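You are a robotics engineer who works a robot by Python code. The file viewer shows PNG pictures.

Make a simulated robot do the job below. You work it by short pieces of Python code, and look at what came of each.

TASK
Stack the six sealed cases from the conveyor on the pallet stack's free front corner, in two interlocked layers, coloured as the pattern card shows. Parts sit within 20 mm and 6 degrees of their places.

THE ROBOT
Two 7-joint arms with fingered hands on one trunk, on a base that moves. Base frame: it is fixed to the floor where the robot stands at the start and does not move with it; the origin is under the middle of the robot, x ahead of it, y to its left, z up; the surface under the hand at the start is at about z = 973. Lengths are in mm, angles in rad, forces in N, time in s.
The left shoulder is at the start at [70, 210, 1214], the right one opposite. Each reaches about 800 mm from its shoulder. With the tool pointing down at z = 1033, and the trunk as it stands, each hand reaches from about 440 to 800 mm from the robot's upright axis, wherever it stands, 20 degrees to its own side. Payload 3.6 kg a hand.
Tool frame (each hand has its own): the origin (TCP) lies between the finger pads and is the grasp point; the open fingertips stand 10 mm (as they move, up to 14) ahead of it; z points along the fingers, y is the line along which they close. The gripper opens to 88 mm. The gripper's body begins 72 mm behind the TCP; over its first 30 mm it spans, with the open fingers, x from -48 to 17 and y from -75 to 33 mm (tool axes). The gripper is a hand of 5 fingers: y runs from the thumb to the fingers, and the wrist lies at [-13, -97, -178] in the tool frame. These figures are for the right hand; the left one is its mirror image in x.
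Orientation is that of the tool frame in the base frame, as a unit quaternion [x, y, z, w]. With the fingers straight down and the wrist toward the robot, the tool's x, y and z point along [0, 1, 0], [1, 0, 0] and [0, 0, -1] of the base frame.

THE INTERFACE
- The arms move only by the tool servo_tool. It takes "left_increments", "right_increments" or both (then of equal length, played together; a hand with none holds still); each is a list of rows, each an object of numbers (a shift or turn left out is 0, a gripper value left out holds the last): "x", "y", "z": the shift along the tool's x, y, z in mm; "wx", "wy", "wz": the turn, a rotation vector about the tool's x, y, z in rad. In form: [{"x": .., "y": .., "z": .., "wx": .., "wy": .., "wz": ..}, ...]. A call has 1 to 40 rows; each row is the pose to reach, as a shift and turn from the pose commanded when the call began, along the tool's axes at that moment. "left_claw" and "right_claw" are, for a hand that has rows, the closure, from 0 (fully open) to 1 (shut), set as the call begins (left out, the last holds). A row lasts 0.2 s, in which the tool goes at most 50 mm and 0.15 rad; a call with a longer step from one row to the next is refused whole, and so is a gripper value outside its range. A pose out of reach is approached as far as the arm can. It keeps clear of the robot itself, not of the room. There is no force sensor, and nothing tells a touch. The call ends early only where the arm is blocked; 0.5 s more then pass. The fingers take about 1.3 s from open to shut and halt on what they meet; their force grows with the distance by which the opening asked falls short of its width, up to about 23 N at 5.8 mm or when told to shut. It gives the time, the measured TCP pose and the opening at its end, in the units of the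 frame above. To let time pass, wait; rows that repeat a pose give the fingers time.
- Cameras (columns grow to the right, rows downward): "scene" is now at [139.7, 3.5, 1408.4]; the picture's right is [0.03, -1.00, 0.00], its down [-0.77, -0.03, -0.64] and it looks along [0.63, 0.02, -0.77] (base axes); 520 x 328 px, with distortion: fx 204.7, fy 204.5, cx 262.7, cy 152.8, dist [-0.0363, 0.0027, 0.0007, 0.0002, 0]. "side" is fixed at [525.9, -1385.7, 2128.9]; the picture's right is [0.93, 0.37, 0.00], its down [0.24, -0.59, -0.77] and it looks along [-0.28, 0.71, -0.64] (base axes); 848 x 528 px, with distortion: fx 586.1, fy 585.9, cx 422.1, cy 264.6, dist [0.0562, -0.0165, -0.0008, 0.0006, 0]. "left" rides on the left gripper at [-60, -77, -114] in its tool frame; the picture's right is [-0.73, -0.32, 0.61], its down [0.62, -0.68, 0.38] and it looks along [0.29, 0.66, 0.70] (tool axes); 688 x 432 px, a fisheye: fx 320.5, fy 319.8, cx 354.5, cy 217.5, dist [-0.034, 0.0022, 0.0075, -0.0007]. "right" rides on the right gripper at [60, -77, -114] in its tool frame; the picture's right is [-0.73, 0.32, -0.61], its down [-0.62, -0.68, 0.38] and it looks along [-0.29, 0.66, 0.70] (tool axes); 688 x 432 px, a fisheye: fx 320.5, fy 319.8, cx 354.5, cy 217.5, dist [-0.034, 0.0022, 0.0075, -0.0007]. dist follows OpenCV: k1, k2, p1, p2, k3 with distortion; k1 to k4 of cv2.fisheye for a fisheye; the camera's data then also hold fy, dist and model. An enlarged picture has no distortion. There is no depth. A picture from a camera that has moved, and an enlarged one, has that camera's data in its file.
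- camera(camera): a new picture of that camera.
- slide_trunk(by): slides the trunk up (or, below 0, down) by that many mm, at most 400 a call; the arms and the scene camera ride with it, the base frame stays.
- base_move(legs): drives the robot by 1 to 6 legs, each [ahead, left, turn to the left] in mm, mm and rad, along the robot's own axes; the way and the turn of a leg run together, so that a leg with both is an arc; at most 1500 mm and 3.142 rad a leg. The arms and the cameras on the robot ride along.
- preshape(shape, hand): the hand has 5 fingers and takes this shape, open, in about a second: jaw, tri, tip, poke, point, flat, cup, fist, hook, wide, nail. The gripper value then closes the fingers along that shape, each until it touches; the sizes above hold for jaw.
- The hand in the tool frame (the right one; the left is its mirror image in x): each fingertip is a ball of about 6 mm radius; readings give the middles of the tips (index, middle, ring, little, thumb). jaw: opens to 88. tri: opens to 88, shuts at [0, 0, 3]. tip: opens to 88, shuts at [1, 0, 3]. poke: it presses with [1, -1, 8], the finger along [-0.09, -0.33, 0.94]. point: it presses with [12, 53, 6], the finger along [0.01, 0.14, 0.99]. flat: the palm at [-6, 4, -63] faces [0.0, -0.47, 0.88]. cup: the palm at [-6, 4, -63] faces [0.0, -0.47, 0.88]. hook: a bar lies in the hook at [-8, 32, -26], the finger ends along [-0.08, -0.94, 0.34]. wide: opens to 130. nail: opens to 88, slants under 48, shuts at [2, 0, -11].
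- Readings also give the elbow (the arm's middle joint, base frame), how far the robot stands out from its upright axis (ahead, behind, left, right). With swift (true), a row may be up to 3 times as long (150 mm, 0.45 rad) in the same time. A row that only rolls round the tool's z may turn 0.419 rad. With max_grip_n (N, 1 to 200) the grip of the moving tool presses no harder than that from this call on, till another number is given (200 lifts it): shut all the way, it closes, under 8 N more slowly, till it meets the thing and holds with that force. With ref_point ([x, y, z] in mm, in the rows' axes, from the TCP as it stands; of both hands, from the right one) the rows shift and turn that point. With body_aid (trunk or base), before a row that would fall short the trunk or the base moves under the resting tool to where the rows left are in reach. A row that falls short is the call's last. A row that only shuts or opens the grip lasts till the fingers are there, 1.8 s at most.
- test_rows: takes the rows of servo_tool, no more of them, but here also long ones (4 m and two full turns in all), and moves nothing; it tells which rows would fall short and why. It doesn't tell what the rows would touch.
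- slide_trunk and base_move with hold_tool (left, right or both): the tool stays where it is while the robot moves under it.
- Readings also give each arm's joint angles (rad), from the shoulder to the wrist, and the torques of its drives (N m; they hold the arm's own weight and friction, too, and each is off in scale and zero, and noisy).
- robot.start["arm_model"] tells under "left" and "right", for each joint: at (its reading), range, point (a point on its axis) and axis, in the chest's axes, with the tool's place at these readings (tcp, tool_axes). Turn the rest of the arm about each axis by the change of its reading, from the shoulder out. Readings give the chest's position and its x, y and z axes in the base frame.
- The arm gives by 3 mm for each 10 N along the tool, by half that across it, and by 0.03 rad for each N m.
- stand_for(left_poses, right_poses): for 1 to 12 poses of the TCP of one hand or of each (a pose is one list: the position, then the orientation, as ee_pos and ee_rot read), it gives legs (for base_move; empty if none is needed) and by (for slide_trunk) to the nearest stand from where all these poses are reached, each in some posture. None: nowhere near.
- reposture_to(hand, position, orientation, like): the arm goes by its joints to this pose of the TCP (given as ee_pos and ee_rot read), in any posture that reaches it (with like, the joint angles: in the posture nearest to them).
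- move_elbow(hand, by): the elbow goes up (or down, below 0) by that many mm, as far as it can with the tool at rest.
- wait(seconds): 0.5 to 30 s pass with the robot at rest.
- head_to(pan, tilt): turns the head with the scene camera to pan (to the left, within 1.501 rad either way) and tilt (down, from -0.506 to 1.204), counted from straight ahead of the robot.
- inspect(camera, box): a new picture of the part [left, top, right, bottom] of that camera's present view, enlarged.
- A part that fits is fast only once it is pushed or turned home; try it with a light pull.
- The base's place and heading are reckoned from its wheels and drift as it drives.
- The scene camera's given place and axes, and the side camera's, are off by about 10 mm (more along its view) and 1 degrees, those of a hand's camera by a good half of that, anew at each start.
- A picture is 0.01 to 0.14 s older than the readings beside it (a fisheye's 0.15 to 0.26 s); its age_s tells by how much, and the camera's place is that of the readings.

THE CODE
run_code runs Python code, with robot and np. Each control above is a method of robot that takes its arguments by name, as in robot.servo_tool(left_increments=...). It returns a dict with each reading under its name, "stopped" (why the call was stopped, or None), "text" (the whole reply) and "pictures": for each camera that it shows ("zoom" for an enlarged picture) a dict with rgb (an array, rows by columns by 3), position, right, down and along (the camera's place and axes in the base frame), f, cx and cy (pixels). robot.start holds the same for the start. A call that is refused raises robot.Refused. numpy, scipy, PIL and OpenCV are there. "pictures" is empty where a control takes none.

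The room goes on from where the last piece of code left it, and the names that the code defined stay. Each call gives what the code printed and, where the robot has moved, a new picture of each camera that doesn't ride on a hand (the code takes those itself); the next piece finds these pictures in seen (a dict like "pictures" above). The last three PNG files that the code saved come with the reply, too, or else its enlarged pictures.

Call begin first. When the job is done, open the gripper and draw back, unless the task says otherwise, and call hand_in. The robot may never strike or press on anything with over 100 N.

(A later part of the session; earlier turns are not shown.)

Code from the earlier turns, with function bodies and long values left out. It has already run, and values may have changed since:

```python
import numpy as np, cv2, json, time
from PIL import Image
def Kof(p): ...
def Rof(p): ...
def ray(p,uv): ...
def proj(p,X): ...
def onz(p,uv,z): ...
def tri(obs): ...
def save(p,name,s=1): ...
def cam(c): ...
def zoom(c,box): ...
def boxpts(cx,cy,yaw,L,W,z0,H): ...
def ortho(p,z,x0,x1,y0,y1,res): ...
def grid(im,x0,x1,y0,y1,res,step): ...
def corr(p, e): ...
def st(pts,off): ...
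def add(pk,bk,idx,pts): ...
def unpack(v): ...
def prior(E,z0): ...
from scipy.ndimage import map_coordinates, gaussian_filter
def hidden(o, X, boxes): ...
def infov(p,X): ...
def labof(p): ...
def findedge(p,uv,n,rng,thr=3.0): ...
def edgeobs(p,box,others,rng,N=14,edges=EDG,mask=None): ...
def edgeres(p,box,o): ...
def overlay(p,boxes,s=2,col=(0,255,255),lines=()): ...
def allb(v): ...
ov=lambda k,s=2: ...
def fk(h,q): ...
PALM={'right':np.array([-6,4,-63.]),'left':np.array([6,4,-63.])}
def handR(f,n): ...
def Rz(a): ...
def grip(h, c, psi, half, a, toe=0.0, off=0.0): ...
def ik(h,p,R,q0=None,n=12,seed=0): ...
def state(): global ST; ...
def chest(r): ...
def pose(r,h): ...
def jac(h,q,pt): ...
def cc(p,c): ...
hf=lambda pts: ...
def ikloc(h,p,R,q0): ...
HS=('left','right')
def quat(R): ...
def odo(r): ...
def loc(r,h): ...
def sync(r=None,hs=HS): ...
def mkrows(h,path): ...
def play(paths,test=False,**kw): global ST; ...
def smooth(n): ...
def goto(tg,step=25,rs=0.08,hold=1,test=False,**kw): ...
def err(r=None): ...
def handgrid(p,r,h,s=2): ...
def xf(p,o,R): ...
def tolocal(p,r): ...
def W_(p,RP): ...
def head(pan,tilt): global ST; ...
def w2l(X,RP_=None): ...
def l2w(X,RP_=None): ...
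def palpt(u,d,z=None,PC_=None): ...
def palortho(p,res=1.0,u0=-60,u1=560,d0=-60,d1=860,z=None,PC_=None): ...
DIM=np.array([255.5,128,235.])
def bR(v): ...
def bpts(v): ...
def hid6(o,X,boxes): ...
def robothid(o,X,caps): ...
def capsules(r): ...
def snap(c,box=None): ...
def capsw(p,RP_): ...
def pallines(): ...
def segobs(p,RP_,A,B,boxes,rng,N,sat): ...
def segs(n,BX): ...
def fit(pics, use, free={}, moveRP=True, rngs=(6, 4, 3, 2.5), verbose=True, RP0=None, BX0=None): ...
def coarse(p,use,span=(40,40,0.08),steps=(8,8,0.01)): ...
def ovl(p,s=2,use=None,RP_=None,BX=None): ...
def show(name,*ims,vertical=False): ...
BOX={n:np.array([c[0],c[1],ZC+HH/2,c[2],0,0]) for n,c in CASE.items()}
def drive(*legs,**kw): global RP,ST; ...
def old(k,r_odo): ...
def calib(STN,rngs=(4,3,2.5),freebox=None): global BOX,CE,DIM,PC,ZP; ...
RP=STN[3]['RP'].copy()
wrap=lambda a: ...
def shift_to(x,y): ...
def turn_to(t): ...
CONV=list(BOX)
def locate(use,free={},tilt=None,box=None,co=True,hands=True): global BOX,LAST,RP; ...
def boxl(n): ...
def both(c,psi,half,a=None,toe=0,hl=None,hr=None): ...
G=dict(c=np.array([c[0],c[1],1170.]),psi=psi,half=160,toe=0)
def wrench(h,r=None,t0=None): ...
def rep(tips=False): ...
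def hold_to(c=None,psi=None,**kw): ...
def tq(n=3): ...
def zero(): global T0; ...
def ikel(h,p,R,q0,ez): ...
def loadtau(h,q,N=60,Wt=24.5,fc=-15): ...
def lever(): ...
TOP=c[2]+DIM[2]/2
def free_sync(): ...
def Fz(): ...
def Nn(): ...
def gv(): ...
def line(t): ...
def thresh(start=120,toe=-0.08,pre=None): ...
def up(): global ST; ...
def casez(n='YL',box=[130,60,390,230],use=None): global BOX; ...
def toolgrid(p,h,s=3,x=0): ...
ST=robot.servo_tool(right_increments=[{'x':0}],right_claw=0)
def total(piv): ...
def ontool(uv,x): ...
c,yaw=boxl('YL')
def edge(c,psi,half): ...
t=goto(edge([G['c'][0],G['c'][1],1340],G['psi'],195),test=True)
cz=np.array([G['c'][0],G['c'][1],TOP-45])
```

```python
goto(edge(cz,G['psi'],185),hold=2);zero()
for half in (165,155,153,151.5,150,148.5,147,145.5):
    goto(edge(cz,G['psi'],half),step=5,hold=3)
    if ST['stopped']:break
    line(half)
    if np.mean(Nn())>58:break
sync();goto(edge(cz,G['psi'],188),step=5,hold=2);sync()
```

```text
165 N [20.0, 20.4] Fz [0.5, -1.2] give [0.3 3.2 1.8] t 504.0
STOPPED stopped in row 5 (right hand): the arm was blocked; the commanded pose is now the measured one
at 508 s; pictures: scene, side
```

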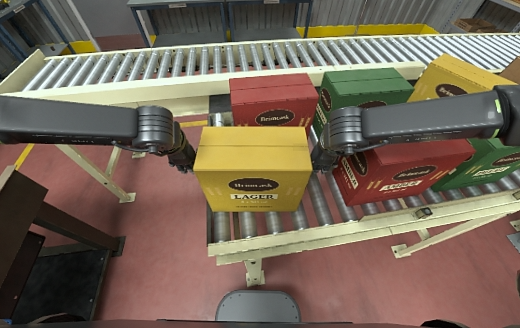

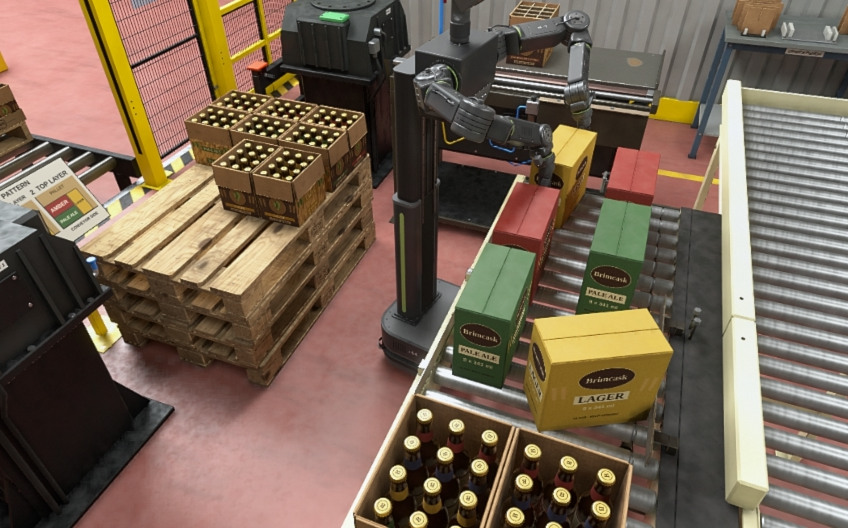

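```python
goto(edge([440,0,1345],0,200),step=20)
drive([-100,0,0]);turn_to(0);shift_to(-225,-33)
pics=locate(CONV,{'YL':[0,1,3]},tilt=0.9,hands=False)
za=snap('scene',[70,100,290,240]);zb=snap('scene',[240,100,460,240])
b=(150,460,-650,560,0.65)
im=np.maximum(ortho(W_(za,RP),956,*b),ortho(W_(zb,RP),956,*b))
Image.fromarray(grid(im,*b,100)).save('a.png');show('b.png',ovl(pics[0]))
print(BOX)
```

```text
drive None odo step [-93.1  -6.2] -0.001 RP [-218.795  434.598   -0.155]
drive None odo step [-3.1  2.2] 0.163 RP [-221.525  437.266    0.005]
drive None odo step [  -8.1 -472.4] -0.017 RP [-227.113  -35.196   -0.011]
fit n=428 med=0.24 inl=0.95 RP [-230.919  -36.872   -0.01 ] {'YL': [319.124, 369.574, 1097.469, 1.439, -0.015, -0.003]}
{'RB': array([ 542.993,  285.52 , 1097.779,    1.578,    0.   ,    0.   ]), 'GB': array([ 546.231,  -30.408, 1097.779,    1.581,    0.   ,    0.   ]), 'YR': array([ 554.077, -441.532, 1097.779,    0.508,    0.   ,    0.   ]), 'YL': array([ 319.124,  369.574, 1097.469,    1.439,   -0.015,   -0.003]), 'RF': array([ 296.143,  -33.168, 1097.779,    1.582,    0.   ,    0.   ]), 'GF': array([ 299.902, -347.769, 1097.779,    1.585,    0.   ,    0.   ])}
at 519 s; pictures: scene, side, a.png, b.png
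```

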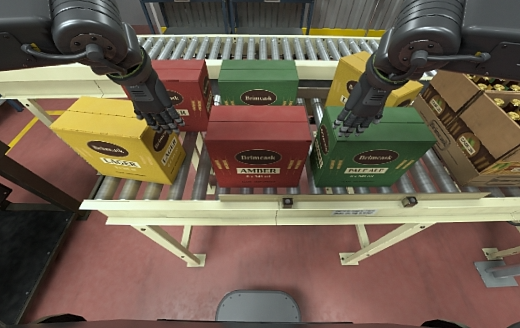

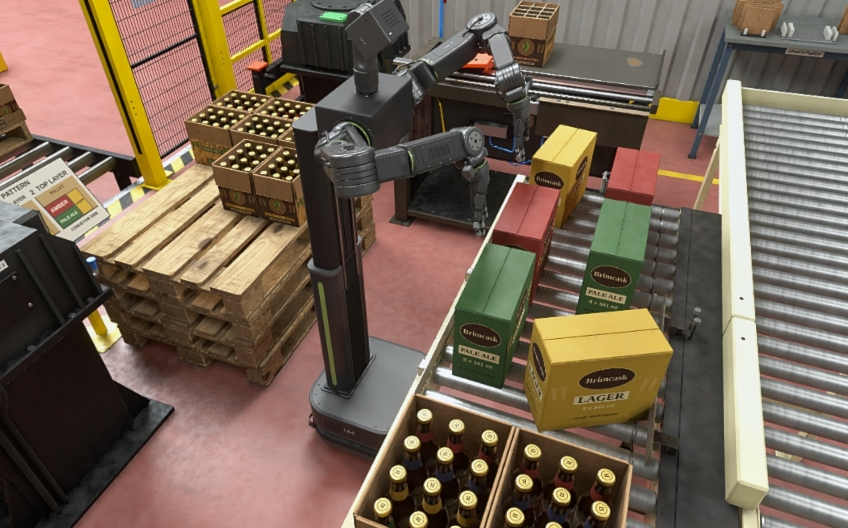

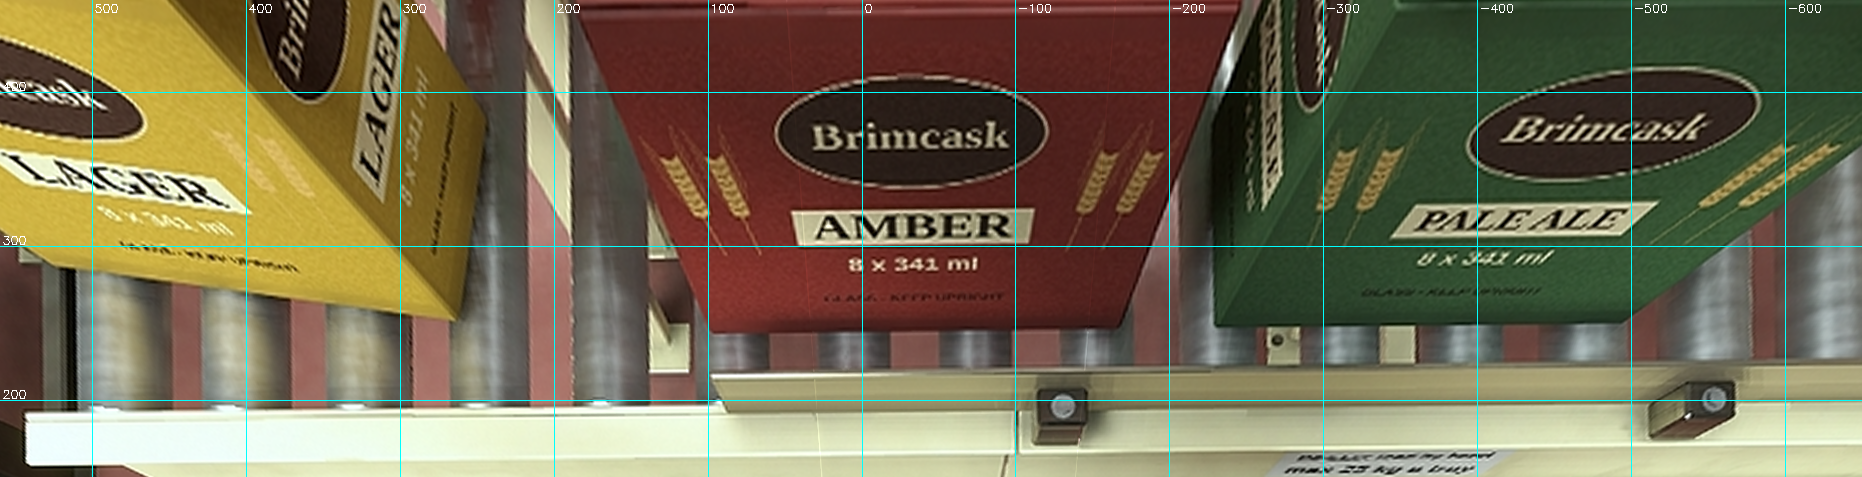

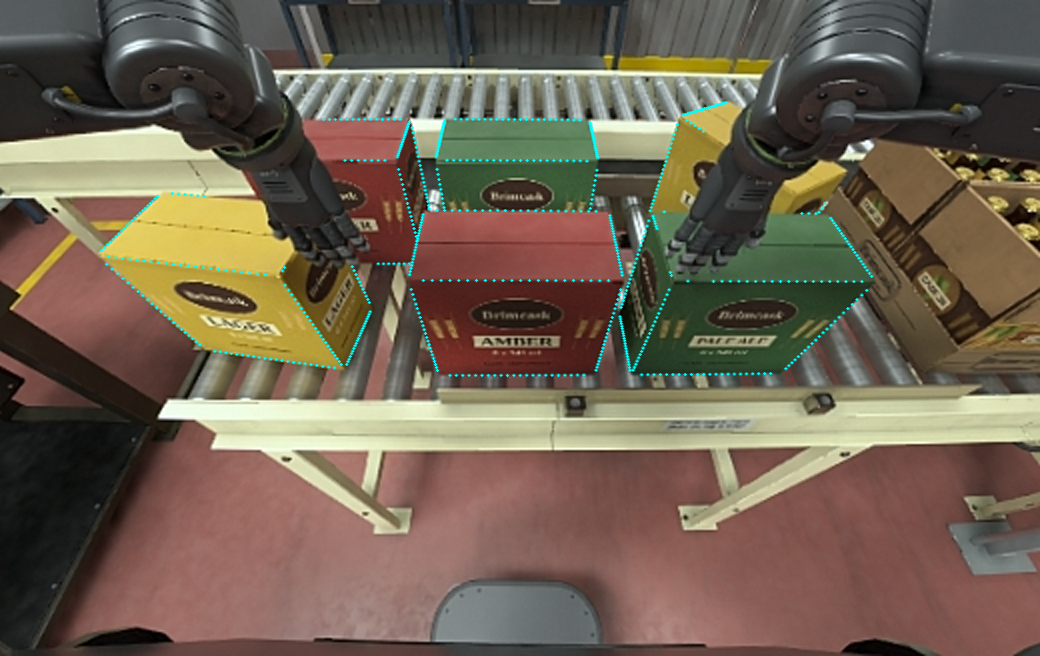

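```python
ROLL=480-79.2*np.arange(16)
MID={'right':np.array([-8.5,89,-16.2]),'left':np.array([8.5,89,-16.2])}
def pusher(h,tip,psi,toe=0.25):
    # flat hand, fingers down, palm facing along psi; tip = where the middle fingertip's front surface is
    R=Rz(psi)@handR([np.sin(toe),0,-np.cos(toe)],[np.cos(toe),0,np.sin(toe)])
    return np.array(tip,float)-Rz(psi)@[6,0,0]-R@MID[h],R
def Fl(h): return wrench(h)[:3].round(0)
c,yaw=boxl('RF');ps=yaw-np.pi/2;print(c,ps)
def pp2(dx,z): return {h:pusher(h,np.array([c[0],c[1],z])+Rz(ps)@[-64+dx,(85 if h=='left' else -85),0],ps) for h in HS}
goto(pp2(-18,1250));goto(pp2(-18,1048),step=20,hold=2);err();zero()
goto(pp2(25,1048),step=8,hold=1);print(Fl('left'),Fl('right'),casez('RF'))
```

```text
[ 526.995    9.152 1097.779] 0.02156171184886002
left palm [ 407.6  100.7 1142.3] dpalm [-4.1  6.5  0.6] dtcp [-4.1  6.9  0.7] drot [ 0.003 -0.002  0.006] q [ 1.82  0.4  -2.36  2.26 -2.55  1.25  2.24] tau [11.1 -0.8  4.6  0.5 -0.2  0.3  0. ]
right palm [ 415.   -74.1 1142.7] dpalm [-0.5  6.7  1. ] dtcp [-0.5  6.7  1. ] drot [ 0.003 -0.001 -0.001] q [ 1.8   0.36 -2.32  2.22 -2.53  1.23  2.2 ] tau [12.4  1.6  4.7 -1.  -0.2 -0.  -0.1]
[11. -3. -2.] [10.  2. -2.] [ 536.7     11.5   1100.       1.636   -0.025   -0.04 ]
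at 527 s; pictures: scene, side, 580_zoom.png
```

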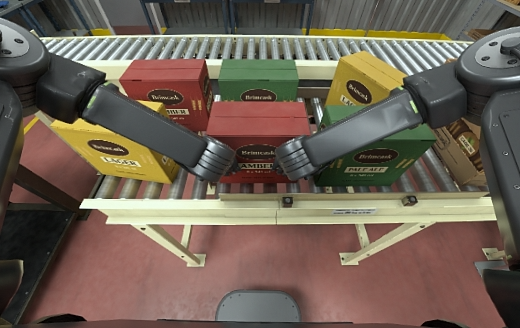

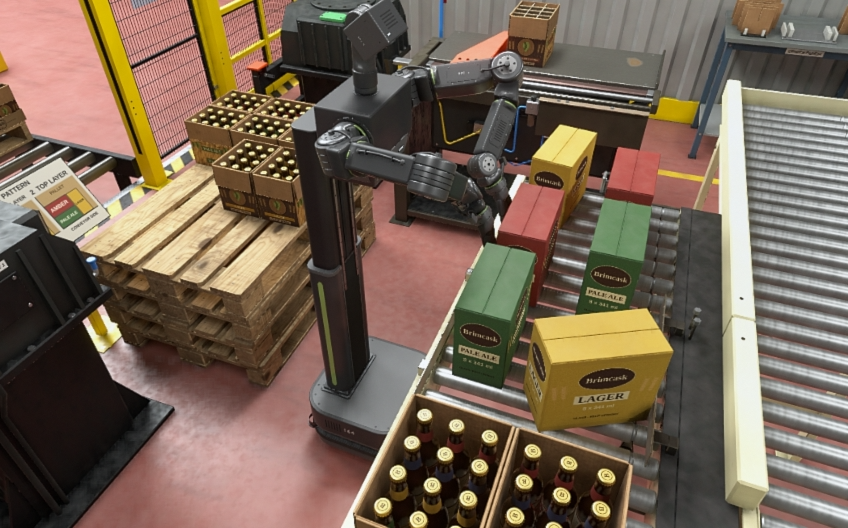

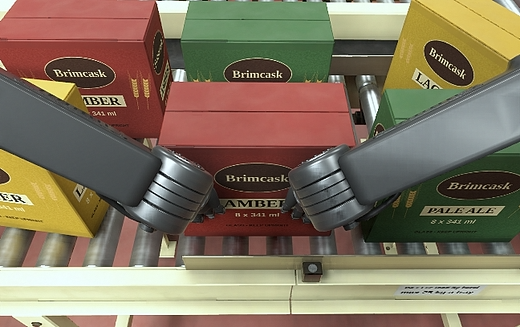

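```python
goto(pp2(115,1050),step=8,hold=1);print(Fl('left'),Fl('right'))
goto(pp2(135,1050),step=5,hold=1);print(Fl('left'),Fl('right'))
if not ST['stopped']: goto(pp2(158,1050),step=5,hold=1);print(Fl('left'),Fl('right'))
sync();goto(pp2(110,1060),step=10);goto(pp2(60,1250),step=20);goto(both([430,0,1345],0,200,a=1.4),step=20);sync()
BOX['RF']=np.array([296+150,-33,1097.8,1.58,0,0]);BOX['GB'][0]+=28;BOX['YL'][4:]=0
pics=locate(CONV,{'RF':[0,1,3],'GB':[0,1,3]},hands=True);show('a.png',ovl(pics[0]))
```

```text
[10. -0.  5.] [ 9. -2.  7.]
[16. -1.  3.] [15. -1.  4.]
[22.  0.  5.] [23.  3.  3.]
fit n=1198 med=0.50 inl=0.77 RP [-230.172  -34.997   -0.012] {'RF': [438.003, -28.844, 1097.8, 1.575, 0.0, 0.0], 'GB': [565.693, -29.485, 1097.779, 1.569, 0.0, 0.0]}
at 544 s; pictures: scene, side, a.png
```

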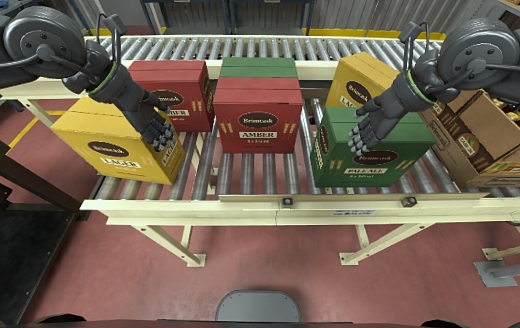

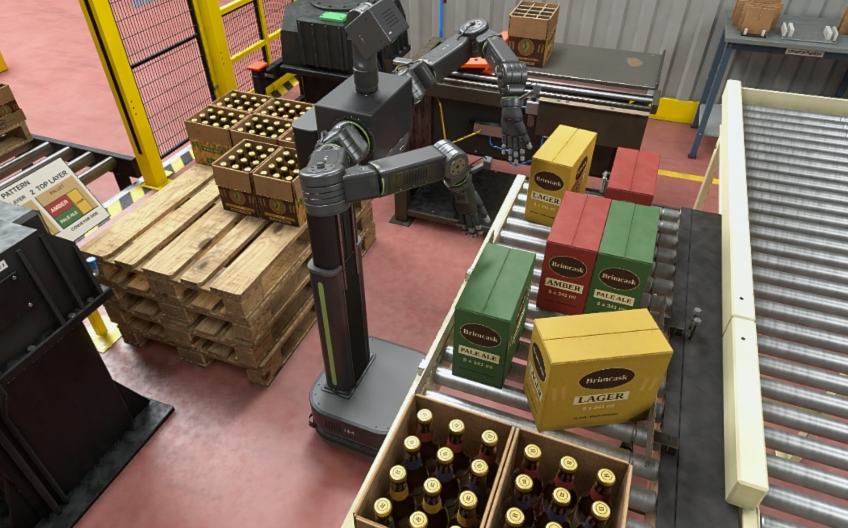

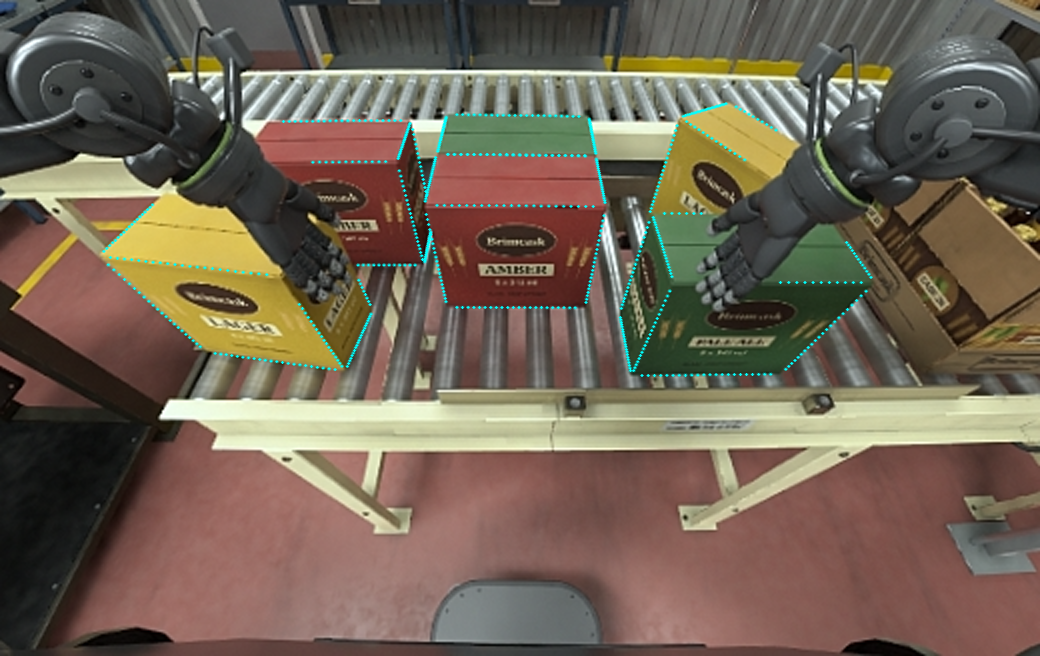

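```python
def rollphase(p,yc,xs=(222,360),span=330,plot=None):
    pw=W_(p,RP);ys=np.arange(yc-span,yc+span,0.5);X,Y=np.meshgrid(np.arange(xs[0],xs[1],4.),ys,indexing='ij')
    Q=np.c_[X.ravel(),Y.ravel(),np.full(X.size,956.)];o=np.array(pw['position'])
    ok=infov(pw,Q)&~hid6(o,Q,list(BOX.values()))&~robothid(o,Q,capsw(p,RP))&(Q[:,1]<470)
    uv=proj(pw,Q);lab=labof(p);red=map_coordinates(lab[...,1],[uv[:,1],uv[:,0]],order=1,mode='nearest')-128
    red=np.clip((red-4)/8,0,1).reshape(X.shape);ok=ok.reshape(X.shape)
    cnt=ok.sum(0);prof=np.where(cnt>2,(red*ok).sum(0)/np.maximum(cnt,1),np.nan);out=[]
    for r_ in ROLL[:-1]:
        g=r_-39.6;m=np.abs(ys-g)<30
        if m.sum()>115 and not np.isnan(prof[m]).any() and prof[m].sum()>25: out.append((round(g),round(float((prof[m]*ys[m]).sum()/prof[m].sum()-g),1),round(prof[m].sum()*0.5)))
    return out
def gl(v): # grip middle and heading, in the robot's frame, for a case pose in the world; the heading nearest to straight ahead
    c=w2l(v[:3]);psi=wrap(v[3]-RP[2]-np.pi/2);psi=(psi+np.pi/2)%np.pi-np.pi/2;return c,psi
def look(n,free=(0,1,3),box=None,hands=False,moveRP=False,use=None,rngs=(8,5,3),verbose=False):
    global BOX,RP,LAST
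    pics=[snap('scene')]
    if box is None:
        uv=proj(W_(pics[0],RP),bpts(BOX[n]));lo=np.maximum(uv.min(0)-25,0);hi=np.minimum(uv.max(0)+25,[520,328]);box=[int(lo[0]),int(lo[1]),int(hi[0]),int(hi[1])]
    pics.append(snap('scene',box))
    if hands: pics+=[snap('left'),snap('right')]
    R_,B_=fit(pics[:1],use or [n],{n:free},moveRP=moveRP,verbose=False,rngs=(6,4))
    RP,BOX=fit(pics,use or [n],{n:free},moveRP=moveRP,verbose=verbose,rngs=rngs[1:],RP0=R_,BX0=B_);LAST=pics
    return BOX[n].round(3)
A_=1.5;OFF=-10
def grab(n,psi=None,half0=163,depth=58,toe=0.07,sq=127.5,lift=5,hl=None,hr=None,size=128):
    v=BOX[n];c,ps=gl(v);ps=ps if psi is None else psi;top=v[2]+DIM[2]/2;ds=size-128
    G.update(c=np.array([c[0],c[1],top-depth]),psi=ps,toe=toe,half=half0+ds,n=n,lift=0,ds=ds)
    hl=None if hl is None else hl+ds;hr=None if hr is None else hr+ds
    goto(both([c[0],c[1],top+125],ps,half0+ds,toe=toe,hl=hl,hr=hr),step=30)
    if ST['stopped']: return False
    goto(both(G['c'],ps,half0+ds,toe=toe,hl=hl,hr=hr),step=18,hold=2)
    if ST['stopped']: return False
    zero();G['half']=sq+ds;hold_to(step=7,hold=2)
    if ST['stopped']: return False
    G['lift']=lift;hold_to(G['c']+[0,0,lift],hold=1);line('grab');return not ST['stopped']
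def move_case(x,y,yaw,step=10,rs=0.04):
    n=G['n'];v=BOX[n];d=Rz(RP[2]).T@[x-v[0],y-v[1],0];dy=(yaw-v[3]+np.pi/2)%np.pi-np.pi/2
    cc_=w2l(v[:3]);cc_[2]=G['c'][2];c0=G['c'].copy();p0=G['psi']
    k=min(38,max(1,int(np.ceil(np.linalg.norm(d)/step)),int(np.ceil(abs(dy)/rs))));paths={h:[] for h in HS}
    for t in list(smooth(k))+[1,1]:
        c=cc_+d*t+Rz(dy*t)@(c0-cc_);b=both(c,p0+dy*t,G['half'],toe=G['toe'])
        for h in HS: paths[h].append(b[h])
    tr=play(paths,test=True)
    if not tr['text'].startswith('every row'): print('NOT IN REACH',tr['text'][:400]);return False
    play(paths);G['c']=c;G['psi']=p0+dy
    if not ST['stopped']: BOX[n]=np.array([x,y,v[2],v[3]+dy,0,0])
    line('moved');return not ST['stopped']
def release(half=158,hl=None,hr=None,up=True):
    if ST['stopped']: sync()
    else: hold_to(G['c']-[0,0,G['lift']],hold=1)
    ds=G['ds'];hl=None if hl is None else hl+ds;hr=None if hr is None else hr+ds
    G['lift']=0;goto(both(G['c'],G['psi'],half+ds,toe=G['toe'],hl=hl,hr=hr),step=7,hold=2)
    if up:
        top=BOX[G['n']][2]+DIM[2]/2;goto(both([G['c'][0],G['c'][1],top+130],G['psi'],half+ds,toe=G['toe'],hl=hl,hr=hr),step=25);sync()
shift_to(-160,-322);turn_to(0) if abs(RP[2])>0.03 else None
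sync();pics=locate(CONV,hands=False);print(rollphase(pics[0],-312),rollphase(snap('scene',[110,120,410,260]),-312))
print(look('GF'))
if grab('GF'):
    move_case(277,-312,np.pi/2);print(look('GF',free=range(6)))
show('a.png',ovl(LAST[1]))
```

```text
drive None odo step [  73.1 -276.6] 0.001 RP [-160.41  -312.463   -0.011]
fit n=438 med=0.25 inl=0.91 RP [-159.777 -315.501   -0.006] {}
[(-35, 4.5, 14), (-114, 2.1, 29), (-193, 1.7, 24), (-272, 2.4, 24), (-352, 2.7, 24), (-431, 3.3, 21)] [(-35, 2.5, 14), (-114, 1.4, 29), (-193, 1.4, 28), (-272, 1.6, 27), (-352, 1.9, 28), (-431, 2.2, 27), (-510, -2.6, 14), (-589, 8.8, 14)]
[ 299.789 -348.182 1097.779    1.585    0.       0.   ]
   grab N [23.5, 20.0] Fz [10.5, 9.7] give [ 1.4  9.1 -4.3] t 556.6
   moved N [21.6, 27.4] Fz [3.5, 4.5] give [ 3.3  9.4 -3.4] t 558.6
[ 282.014 -315.744 1096.258    1.568    0.001    0.002]
at 559 s; pictures: scene, side, a.png
```

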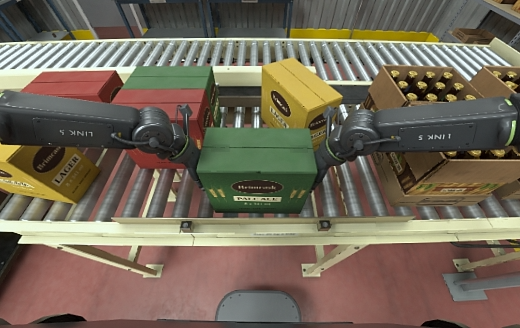

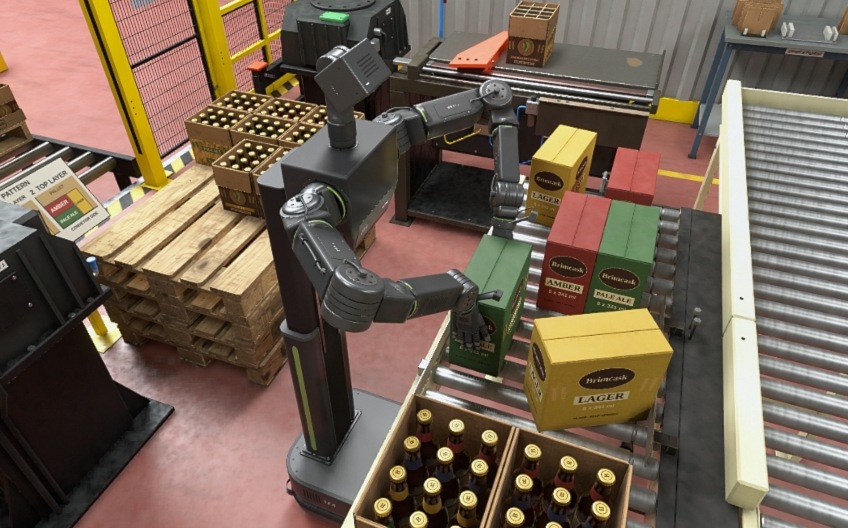

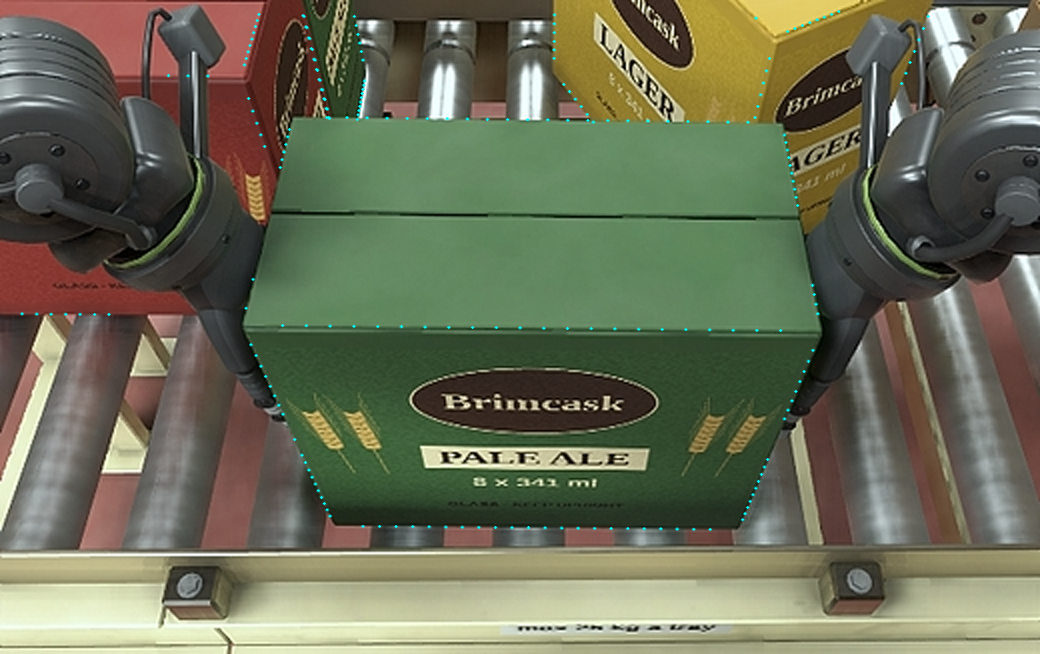

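```python
ROLL=ROLL+1.8
move_case(277,ROLL[10]+0.5,1.575);print(look('GF'));release()
pics=locate(CONV,{'GF':[0,1,3]},co=False,hands=True);print(look('GF',hands=True))
sz=snap('scene',[110,100,410,260]);print(rollphase(sz,-312,xs=(205,260)),rollphase(sz,-312,xs=(300,370)))
TIPW={'right':np.array([-9,71.5,-11.5]),'left':np.array([9,71.5,-11.5])}
TOE=np.radians(33.4)
def hook(h,b,psi,inw,down,toe=None,fw=0):
    toe=TOE if toe is None else toe;sg=1 if h=='left' else -1
    R=Rz(psi)@handR([0,-sg*np.sin(toe),-np.cos(toe)],[0,-sg*np.cos(toe),np.sin(toe)])
    tip=np.array(b,float)+Rz(psi)@[fw,sg*(DIM[0]/2-inw),-down];return tip-R@TIPW[h],R
def hooks(b,psi,inw,down,toe=None): return {h:hook(h,b,psi,inw,down,toe) for h in HS}
c,ps=gl(BOX['GF']);bb=c-[0,0,DIM[2]/2];print(bb,ps)
for h in HS:
    p,R=hook(h,bb-[0,0,1400],ps,8,15);q,e=ikloc(h,p,R,np.array(ST[h+'_joint angles']));pts=fk(h,q)[2]
    print(q.round(2),e,'elbow',pts[3].round(),'wrist',pts[5].round(),'thumb',(p+R@[0,-70,-13]).round())
```

```text
moved N [23.6, 26.8] Fz [-2.2, 5.0] give [ 4.   9.5 -3.6] t 559.8
[ 278.374 -309.232 1096.258    1.574    0.       0.   ]
fit n=1028 med=0.26 inl=0.87 RP [-160.813 -315.341   -0.008] {'GF': [277.809, -309.102, 1096.258, 1.565, 0.0, 0.0]}
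[ 277.753 -309.672 1096.258    1.565    0.       0.   ]
[(-33, -0.6, 23), (-112, -1.3, 25)] []
[438.503   9.319 979.161] 0.002462122802211475
[ 0.71  0.93 -1.27  1.51 -0.87  0.84 -1.68] 0.0011621716214401622 elbow [ 208.  439. -151.] wrist [ 434.  310. -284.] thumb [ 447.  144. -295.]
[ 0.71  0.89 -1.27  1.53 -0.91  0.82 -1.62] 0.0010110215117854454 elbow [ 213. -432. -157.] wrist [ 436. -292. -284.] thumb [ 448. -125. -295.]
at 567 s; pictures: scene, side, 615_zoom.png, 624_zoom.png, 627_zoom.png
```

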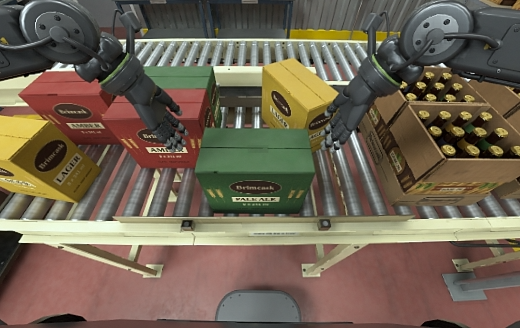

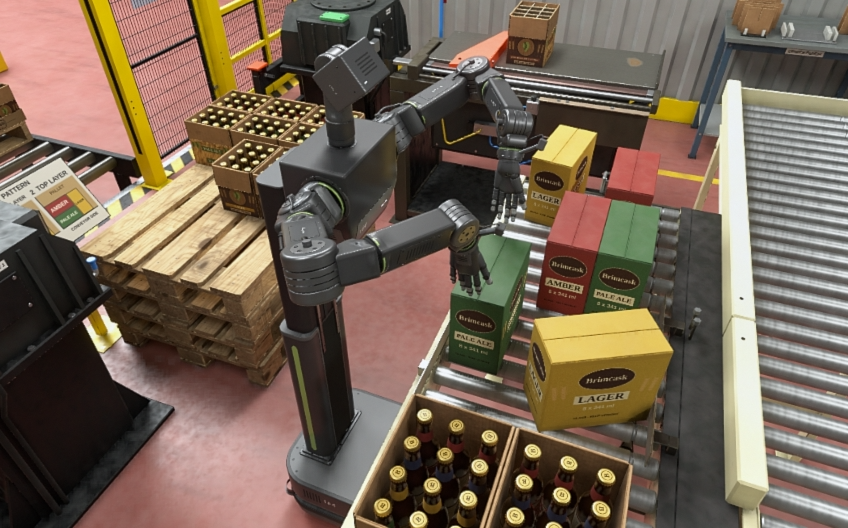

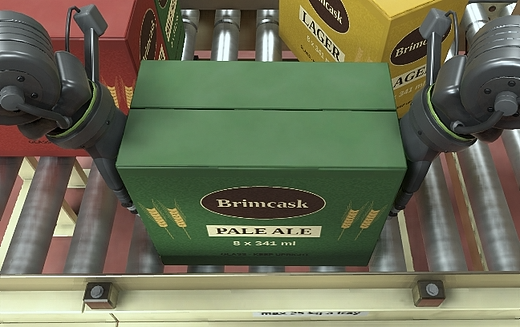

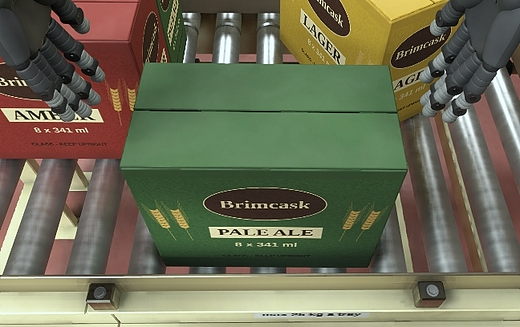

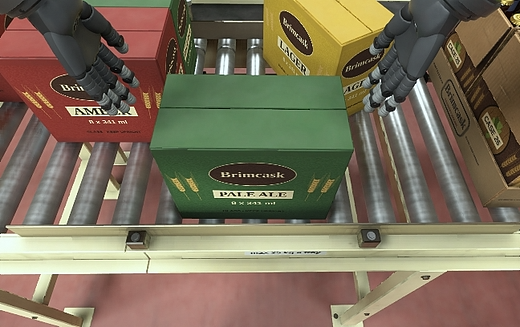

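```python
def to_station(n,k,x=277,tol=1.5):
    for i in range(3):
        v=BOX[n];dy=ROLL[k]-v[1];dx=x-v[0]
        if not move_case(x+np.clip(dx,-1,1)*min(3,abs(dx)*0.3),ROLL[k]+np.clip(dy,-1,1)*min(3,abs(dy)*0.3)*(1 if i==0 else 0.3),1.575): return False
        v=look(n);print(v)
        if abs(v[1]-ROLL[k])<tol and abs(v[0]-x)<4 and abs((v[3]-1.575+np.pi/2)%np.pi-np.pi/2)<0.012: break
    return True
shift_to(-160,-268);sync();locate(CONV,hands=False);print(look('GF'))
if grab('GF',sq=126): to_station('GF',9)
release()
shift_to(-160,ROLL[9]);sync();locate(CONV,{'GF':[0,1,3]},hands=True);print(look('GF',hands=True))
sz=snap('scene',[90,100,430,260]);print(rollphase(sz,-231,xs=(215,300)))
print('crate corner',onz(W_(sz,RP),[(0,0)],980)[0]*0)
show('a.png',ovl(LAST[0]))
```

```text
drive None odo step [ 0.  50.8] 0.0 RP [-160.355 -264.533   -0.008]
fit n=382 med=0.25 inl=0.87 RP [-160.163 -264.81    -0.007] {}
[ 277.437 -309.901 1096.258    1.572    0.       0.   ]
   grab N [28.1, 22.0] Fz [9.7, 11.2] give [ 2.5 10.2 -2.4] t 579.6
   moved N [24.5, 29.3] Fz [2.8, 9.1] give [ 1.2 10.9 -2.2] t 582.4
[ 277.783 -235.074 1096.258    1.583    0.       0.   ]
   moved N [21.2, 27.2] Fz [3.9, 7.6] give [ 1.7 10.3 -1.5] t 583.6
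[ 277.546 -229.861 1096.258    1.575    0.       0.   ]
drive None odo step [ 1.2 31.2] -0.002 RP [-158.735 -233.591   -0.009]
fit n=1050 med=0.49 inl=0.82 RP [-158.711 -234.23    -0.011] {'GF': [277.938, -229.908, 1096.258, 1.563, 0.0, 0.0]}
[ 277.719 -230.183 1096.258    1.568    0.       0.   ]
[(46, 0.0, 25), (-33, -1.7, 28), (-112, -1.1, 23), (-191, -1.1, 23), (-271, -0.9, 19), (-508, -0.4, 24)]
crate corner [0. 0. 0.]
at 592 s; pictures: scene, side, a.png
```

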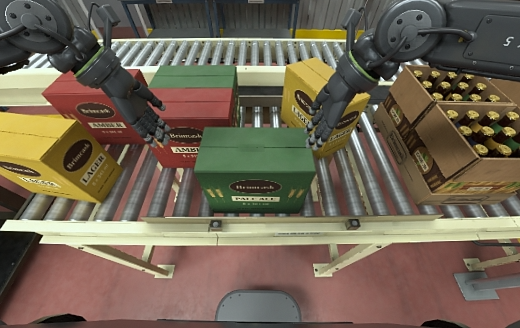

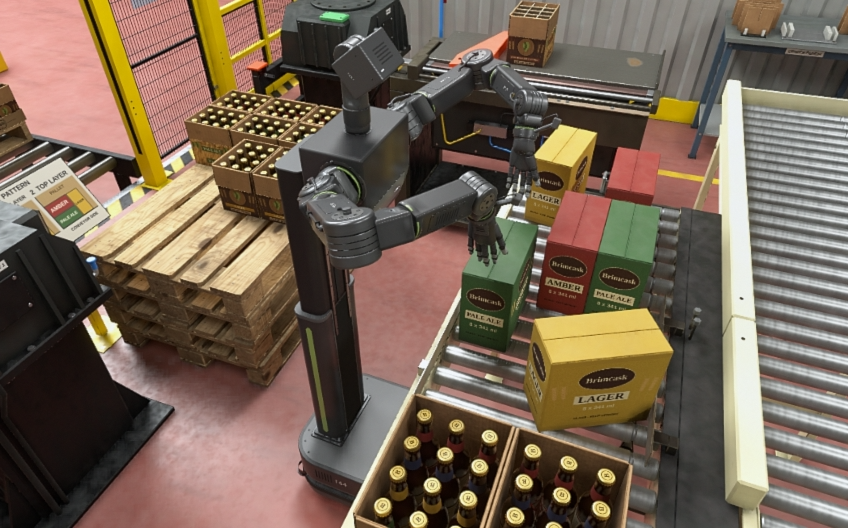

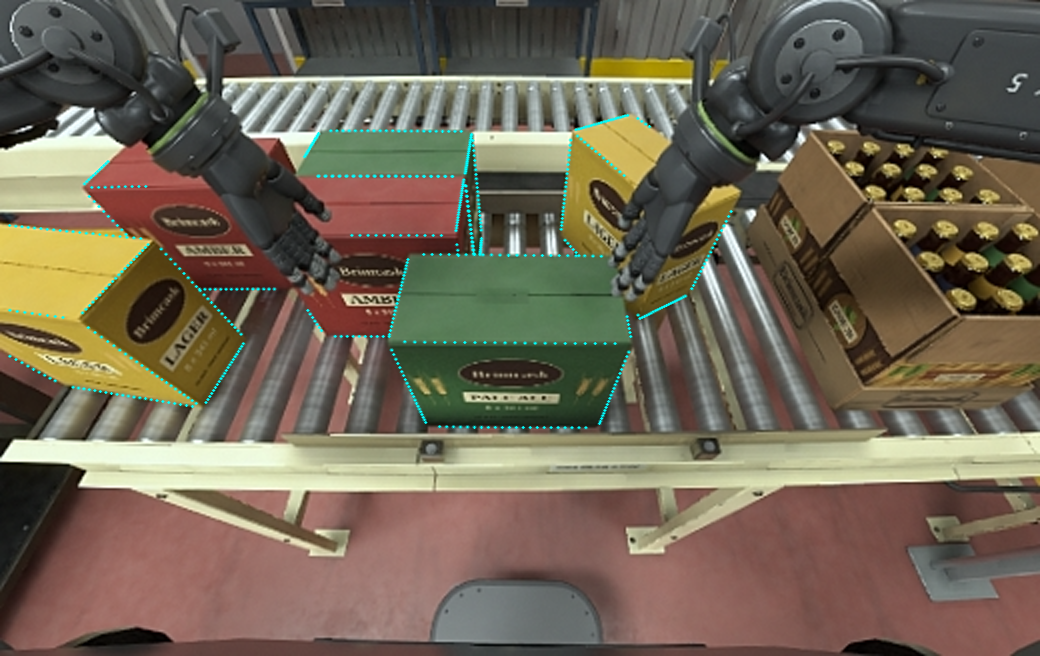

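```python
def shapes(sh):
    global ST
    for h in HS: ST=robot.preshape(shape=sh,hand=h)
    sync(ST)
def tipsrel(b,psi):
    out=[]
    for h in HS:
        p,R=loc(ST,h);sg=1 if h=='left' else -1;t=(np.array(ST[h+'_fingertips'])@R.T+p-b)@Rz(psi)
        out.append(h[0]+' in '+str((DIM[0]/2-sg*t[:,1]).round(0))+' down '+str((-t[:,2]).round(0))+' fw '+str(t[[1,4],0].round(0)))
    return ' | '.join(out)
c,ps=gl(BOX['GF']);bb=np.array([c[0],c[1],980.]);print(bb,ps);G['psi']=ps
goto(both([c[0]-10,c[1],1345],ps,215,toe=0.2));shapes('wide')
goto(hooks(bb,ps,-32,-270));goto(hooks(bb,ps,-30,-120),step=20);goto(hooks(bb,ps,-26,-12),step=15,hold=2);err();zero()
print(tipsrel(bb,ps))
show('a.png',snap('scene',[90,100,430,260])['rgb']);show('b.png',snap('left')['rgb'],snap('right')['rgb']);show('c.png',snap('side',[420,200,640,400])['rgb'])
```

```text
[436.356   9.051 980.   ] 0.008898592794695404
left palm [ 438.7  220.1 1054.5] dpalm [ 1.2 -0.   0.2] dtcp [1.5 0.1 0.7] drot [-0.009 -0.001  0.004] q [ 1.23  1.05 -1.95  1.61 -0.36  0.74 -1.98] tau [9.9 2.4 5.  1.  0.3 0.2 0. ]
right palm [ 440.7 -201.9 1054.3] dpalm [-0.5  0.  -0. ] dtcp [-0.3  0.   0.1] drot [ 0.003  0.004 -0.002] q [ 1.2   1.01 -1.89  1.61 -0.42  0.72 -1.91] tau [11.4  3.4  4.9 -0.1  0.4  0.  -0. ]
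l in [-26. -26. -29. -47. -42.] down [ -15.  -13.  -13.  -17. -154.] fw [ 1. 10.] | r in [-26. -25. -29. -47. -41.] down [ -13.  -13.  -11.  -15. -153.] fw [-1.  9.]
at 604 s; pictures: scene, side, a.png, b.png, c.png
```

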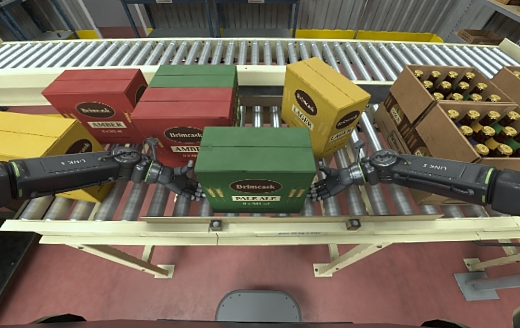

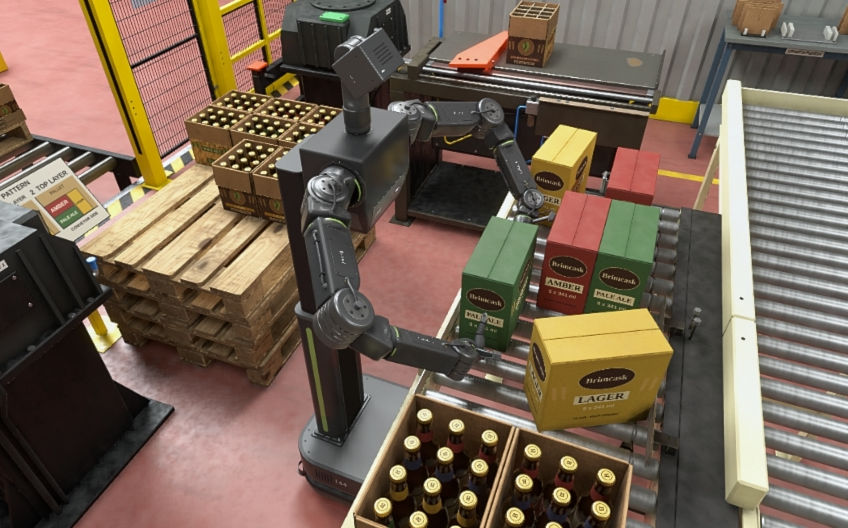

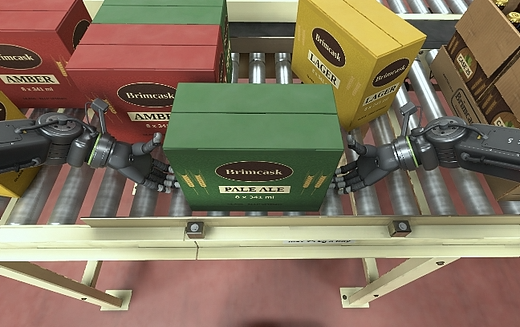

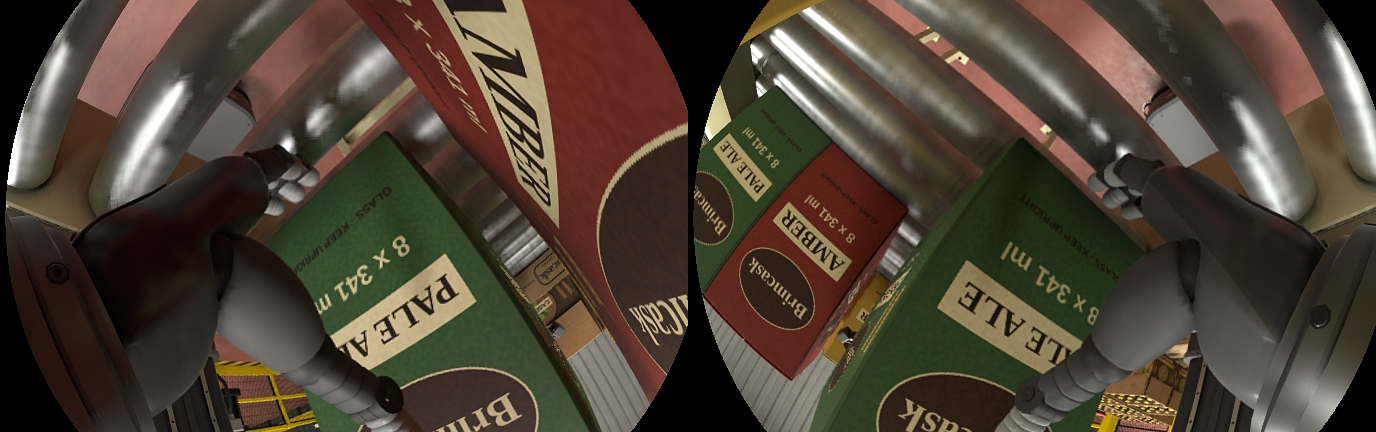

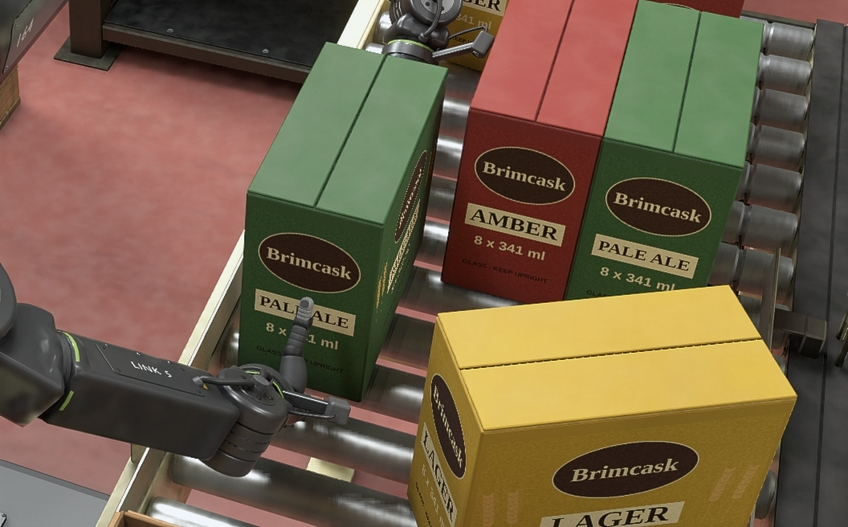

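```python
def hl(t): print(t,'N',Nn(),'Fz',Fz(),'give',gv(),'\n     ',tipsrel(bb,G['psi']))
for inw,dn in ((-16,-4),(-10,3),(-5,8),(0,11),(5,14),(9,16)):
    goto(hooks(bb,ps,inw,dn),step=4,hold=2);hl((inw,dn))
    if ST['stopped'] or max(np.abs(Nn()+Fz()))>25:break
show('b.png',snap('left')['rgb'],snap('right')['rgb']);print(look('GF',free=range(6)))
```

```text
(-16, -4) N [0.7, 0.2] Fz [-7.4, -5.8] give [0.1 0.3 2.6] 
      l in [-17. -15. -19. -38. -32.] down [  -9.  -10.   -7.  -10. -148.] fw [1. 9.] | r in [-17. -14. -19. -38. -31.] down [  -8.  -10.   -6.  -10. -148.] fw [-1.  9.]
(-10, 3) N [2.5, 2.4] Fz [-23.1, -19.4] give [-0.4 -0.5  6.9] 
      l in [-12.  -8. -14. -33. -25.] down [  -6.   -9.   -5.   -8. -145.] fw [-0.  8.] | r in [-10.  -7. -12. -31. -23.] down [  -5.   -8.   -4.   -8. -146.] fw [-1.  9.]
(-5, 8) N [7.1, 8.2] Fz [-41.5, -34.4] give [-2.   1.8 11.3] 
      l in [ -8.  -6. -11. -29. -19.] down [  -6.   -8.   -3.   -8. -145.] fw [-2.  6.] | r in [-11.  -8. -13. -32. -20.] down [  -5.   -8.   -3.   -7. -146.] fw [-2.  7.]
[ 277.554 -231.411 1096.463    1.57     0.001   -0.   ]
at 609 s; pictures: scene, side, b.png
```

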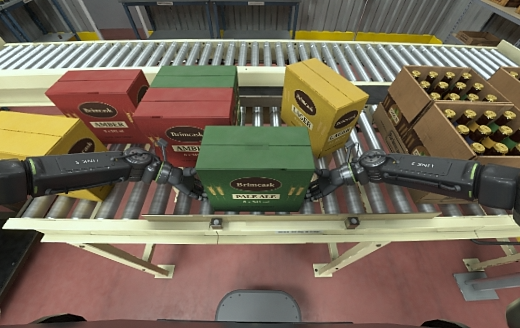

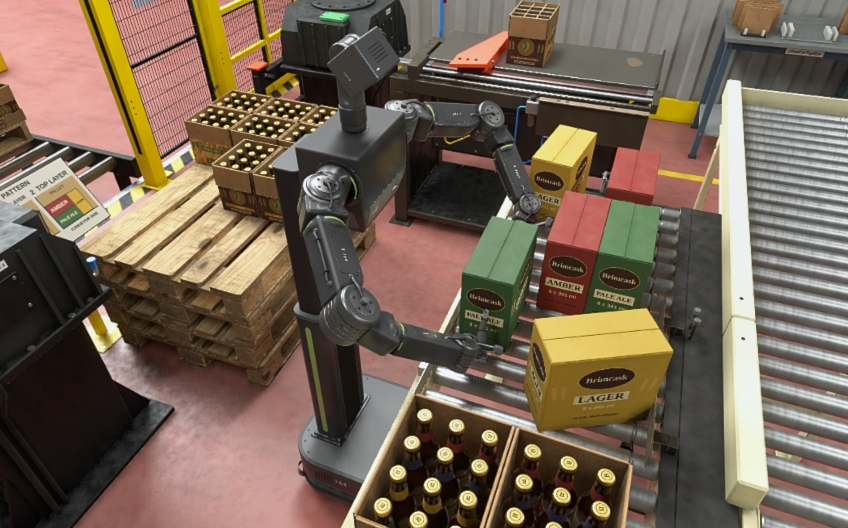

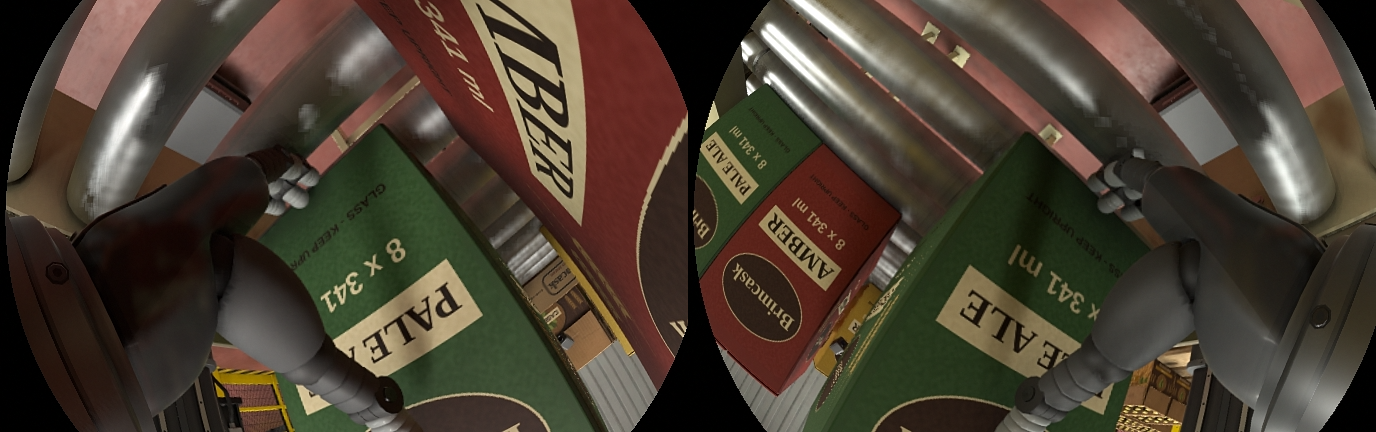

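```python
za=snap('left',[220,120,400,240]);zb=snap('right',[340,120,520,240]);show('a.png',za['rgb'],zb['rgb'])
goto(hooks(bb,ps,-26,-14),step=5,hold=1)
goto(hooks(bb,ps,-60,-60),step=10,hold=2)
# left: tips over the middle of the next gap; right: the same
goto(hooks(bb,ps,-70.3,-30,toe=0.12+0.35),step=10,hold=2)
goto(hooks(bb,ps,-70.3,-16,toe=0.47),step=10,hold=2);zero();hl('start')
for dn in (-10,-7,-4,-1,2):
    goto(hooks(bb,ps,-70.3,dn,toe=0.47),step=4,hold=2);hl(dn)
    if ST['stopped'] or max(np.abs(Nn()+Fz()))>14:break
za=snap('left',[220,120,400,240]);zb=snap('right',[340,120,520,240]);show('b.png',za['rgb'],zb['rgb'])
goto(hooks(bb,ps,-70.3,-30,toe=0.47),step=10,hold=2)
```

```text
start N [-0.0, 0.0] Fz [0.0, 0.0] give [-0.7  0.8  1.1] 
      l in [-71. -69. -73. -91. -71.] down [ -19.  -17.  -17.  -23. -159.] fw [-2.  7.] | r in [-71. -70. -75. -92. -70.] down [ -19.  -18.  -18.  -23. -160.] fw [-1.  9.]
-10 N [0.4, 0.8] Fz [0.5, 1.6] give [-0.1 -0.1  1.2] 
      l in [-70. -69. -72. -90. -70.] down [ -14.  -12.  -11.  -18. -154.] fw [-2.  8.] | r in [-71. -70. -74. -91. -70.] down [ -12.  -12.  -12.  -17. -153.] fw [-0. 10.]
-7 N [-0.3, 0.0] Fz [0.8, 0.6] give [ 0.2 -0.4  0.9] 
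      l in [-71. -70. -74. -92. -71.] down [ -10.   -8.   -8.  -14. -150.] fw [-0.  9.] | r in [-69. -68. -72. -90. -68.] down [  -9.   -9.   -9.  -14. -150.] fw [-1. 10.]
-4 N [-0.3, -0.6] Fz [-1.9, -0.4] give [ 1.  -0.3  1.4] 
      l in [-69. -67. -71. -89. -69.] down [  -9.   -6.   -6.  -13. -148.] fw [-1.  9.] | r in [-71. -70. -75. -92. -70.] down [  -6.   -5.   -5.  -10. -147.] fw [ 1. 12.]
-1 N [-1.0, -0.7] Fz [1.7, 1.4] give [1.1 0.  1.3] 
      l in [-70. -69. -72. -90. -70.] down [  -6.   -4.   -4.  -10. -146.] fw [-0.  9.] | r in [-71. -70. -74. -92. -70.] down [  -2.   -2.   -2.   -7. -143.] fw [ 1. 11.]
2 N [-0.5, 0.0] Fz [-3.1, -0.1] give [0.3 0.2 1.5] 
      l in [-70. -68. -72. -90. -69.] down [  -2.   -3.   -0.   -6. -142.] fw [-1.  8.] | r in [-71. -70. -75. -92. -71.] down [  -0.    1.    0.   -4. -141.] fw [ 1. 11.]
at 622 s; pictures: scene, side, a.png, b.png
```

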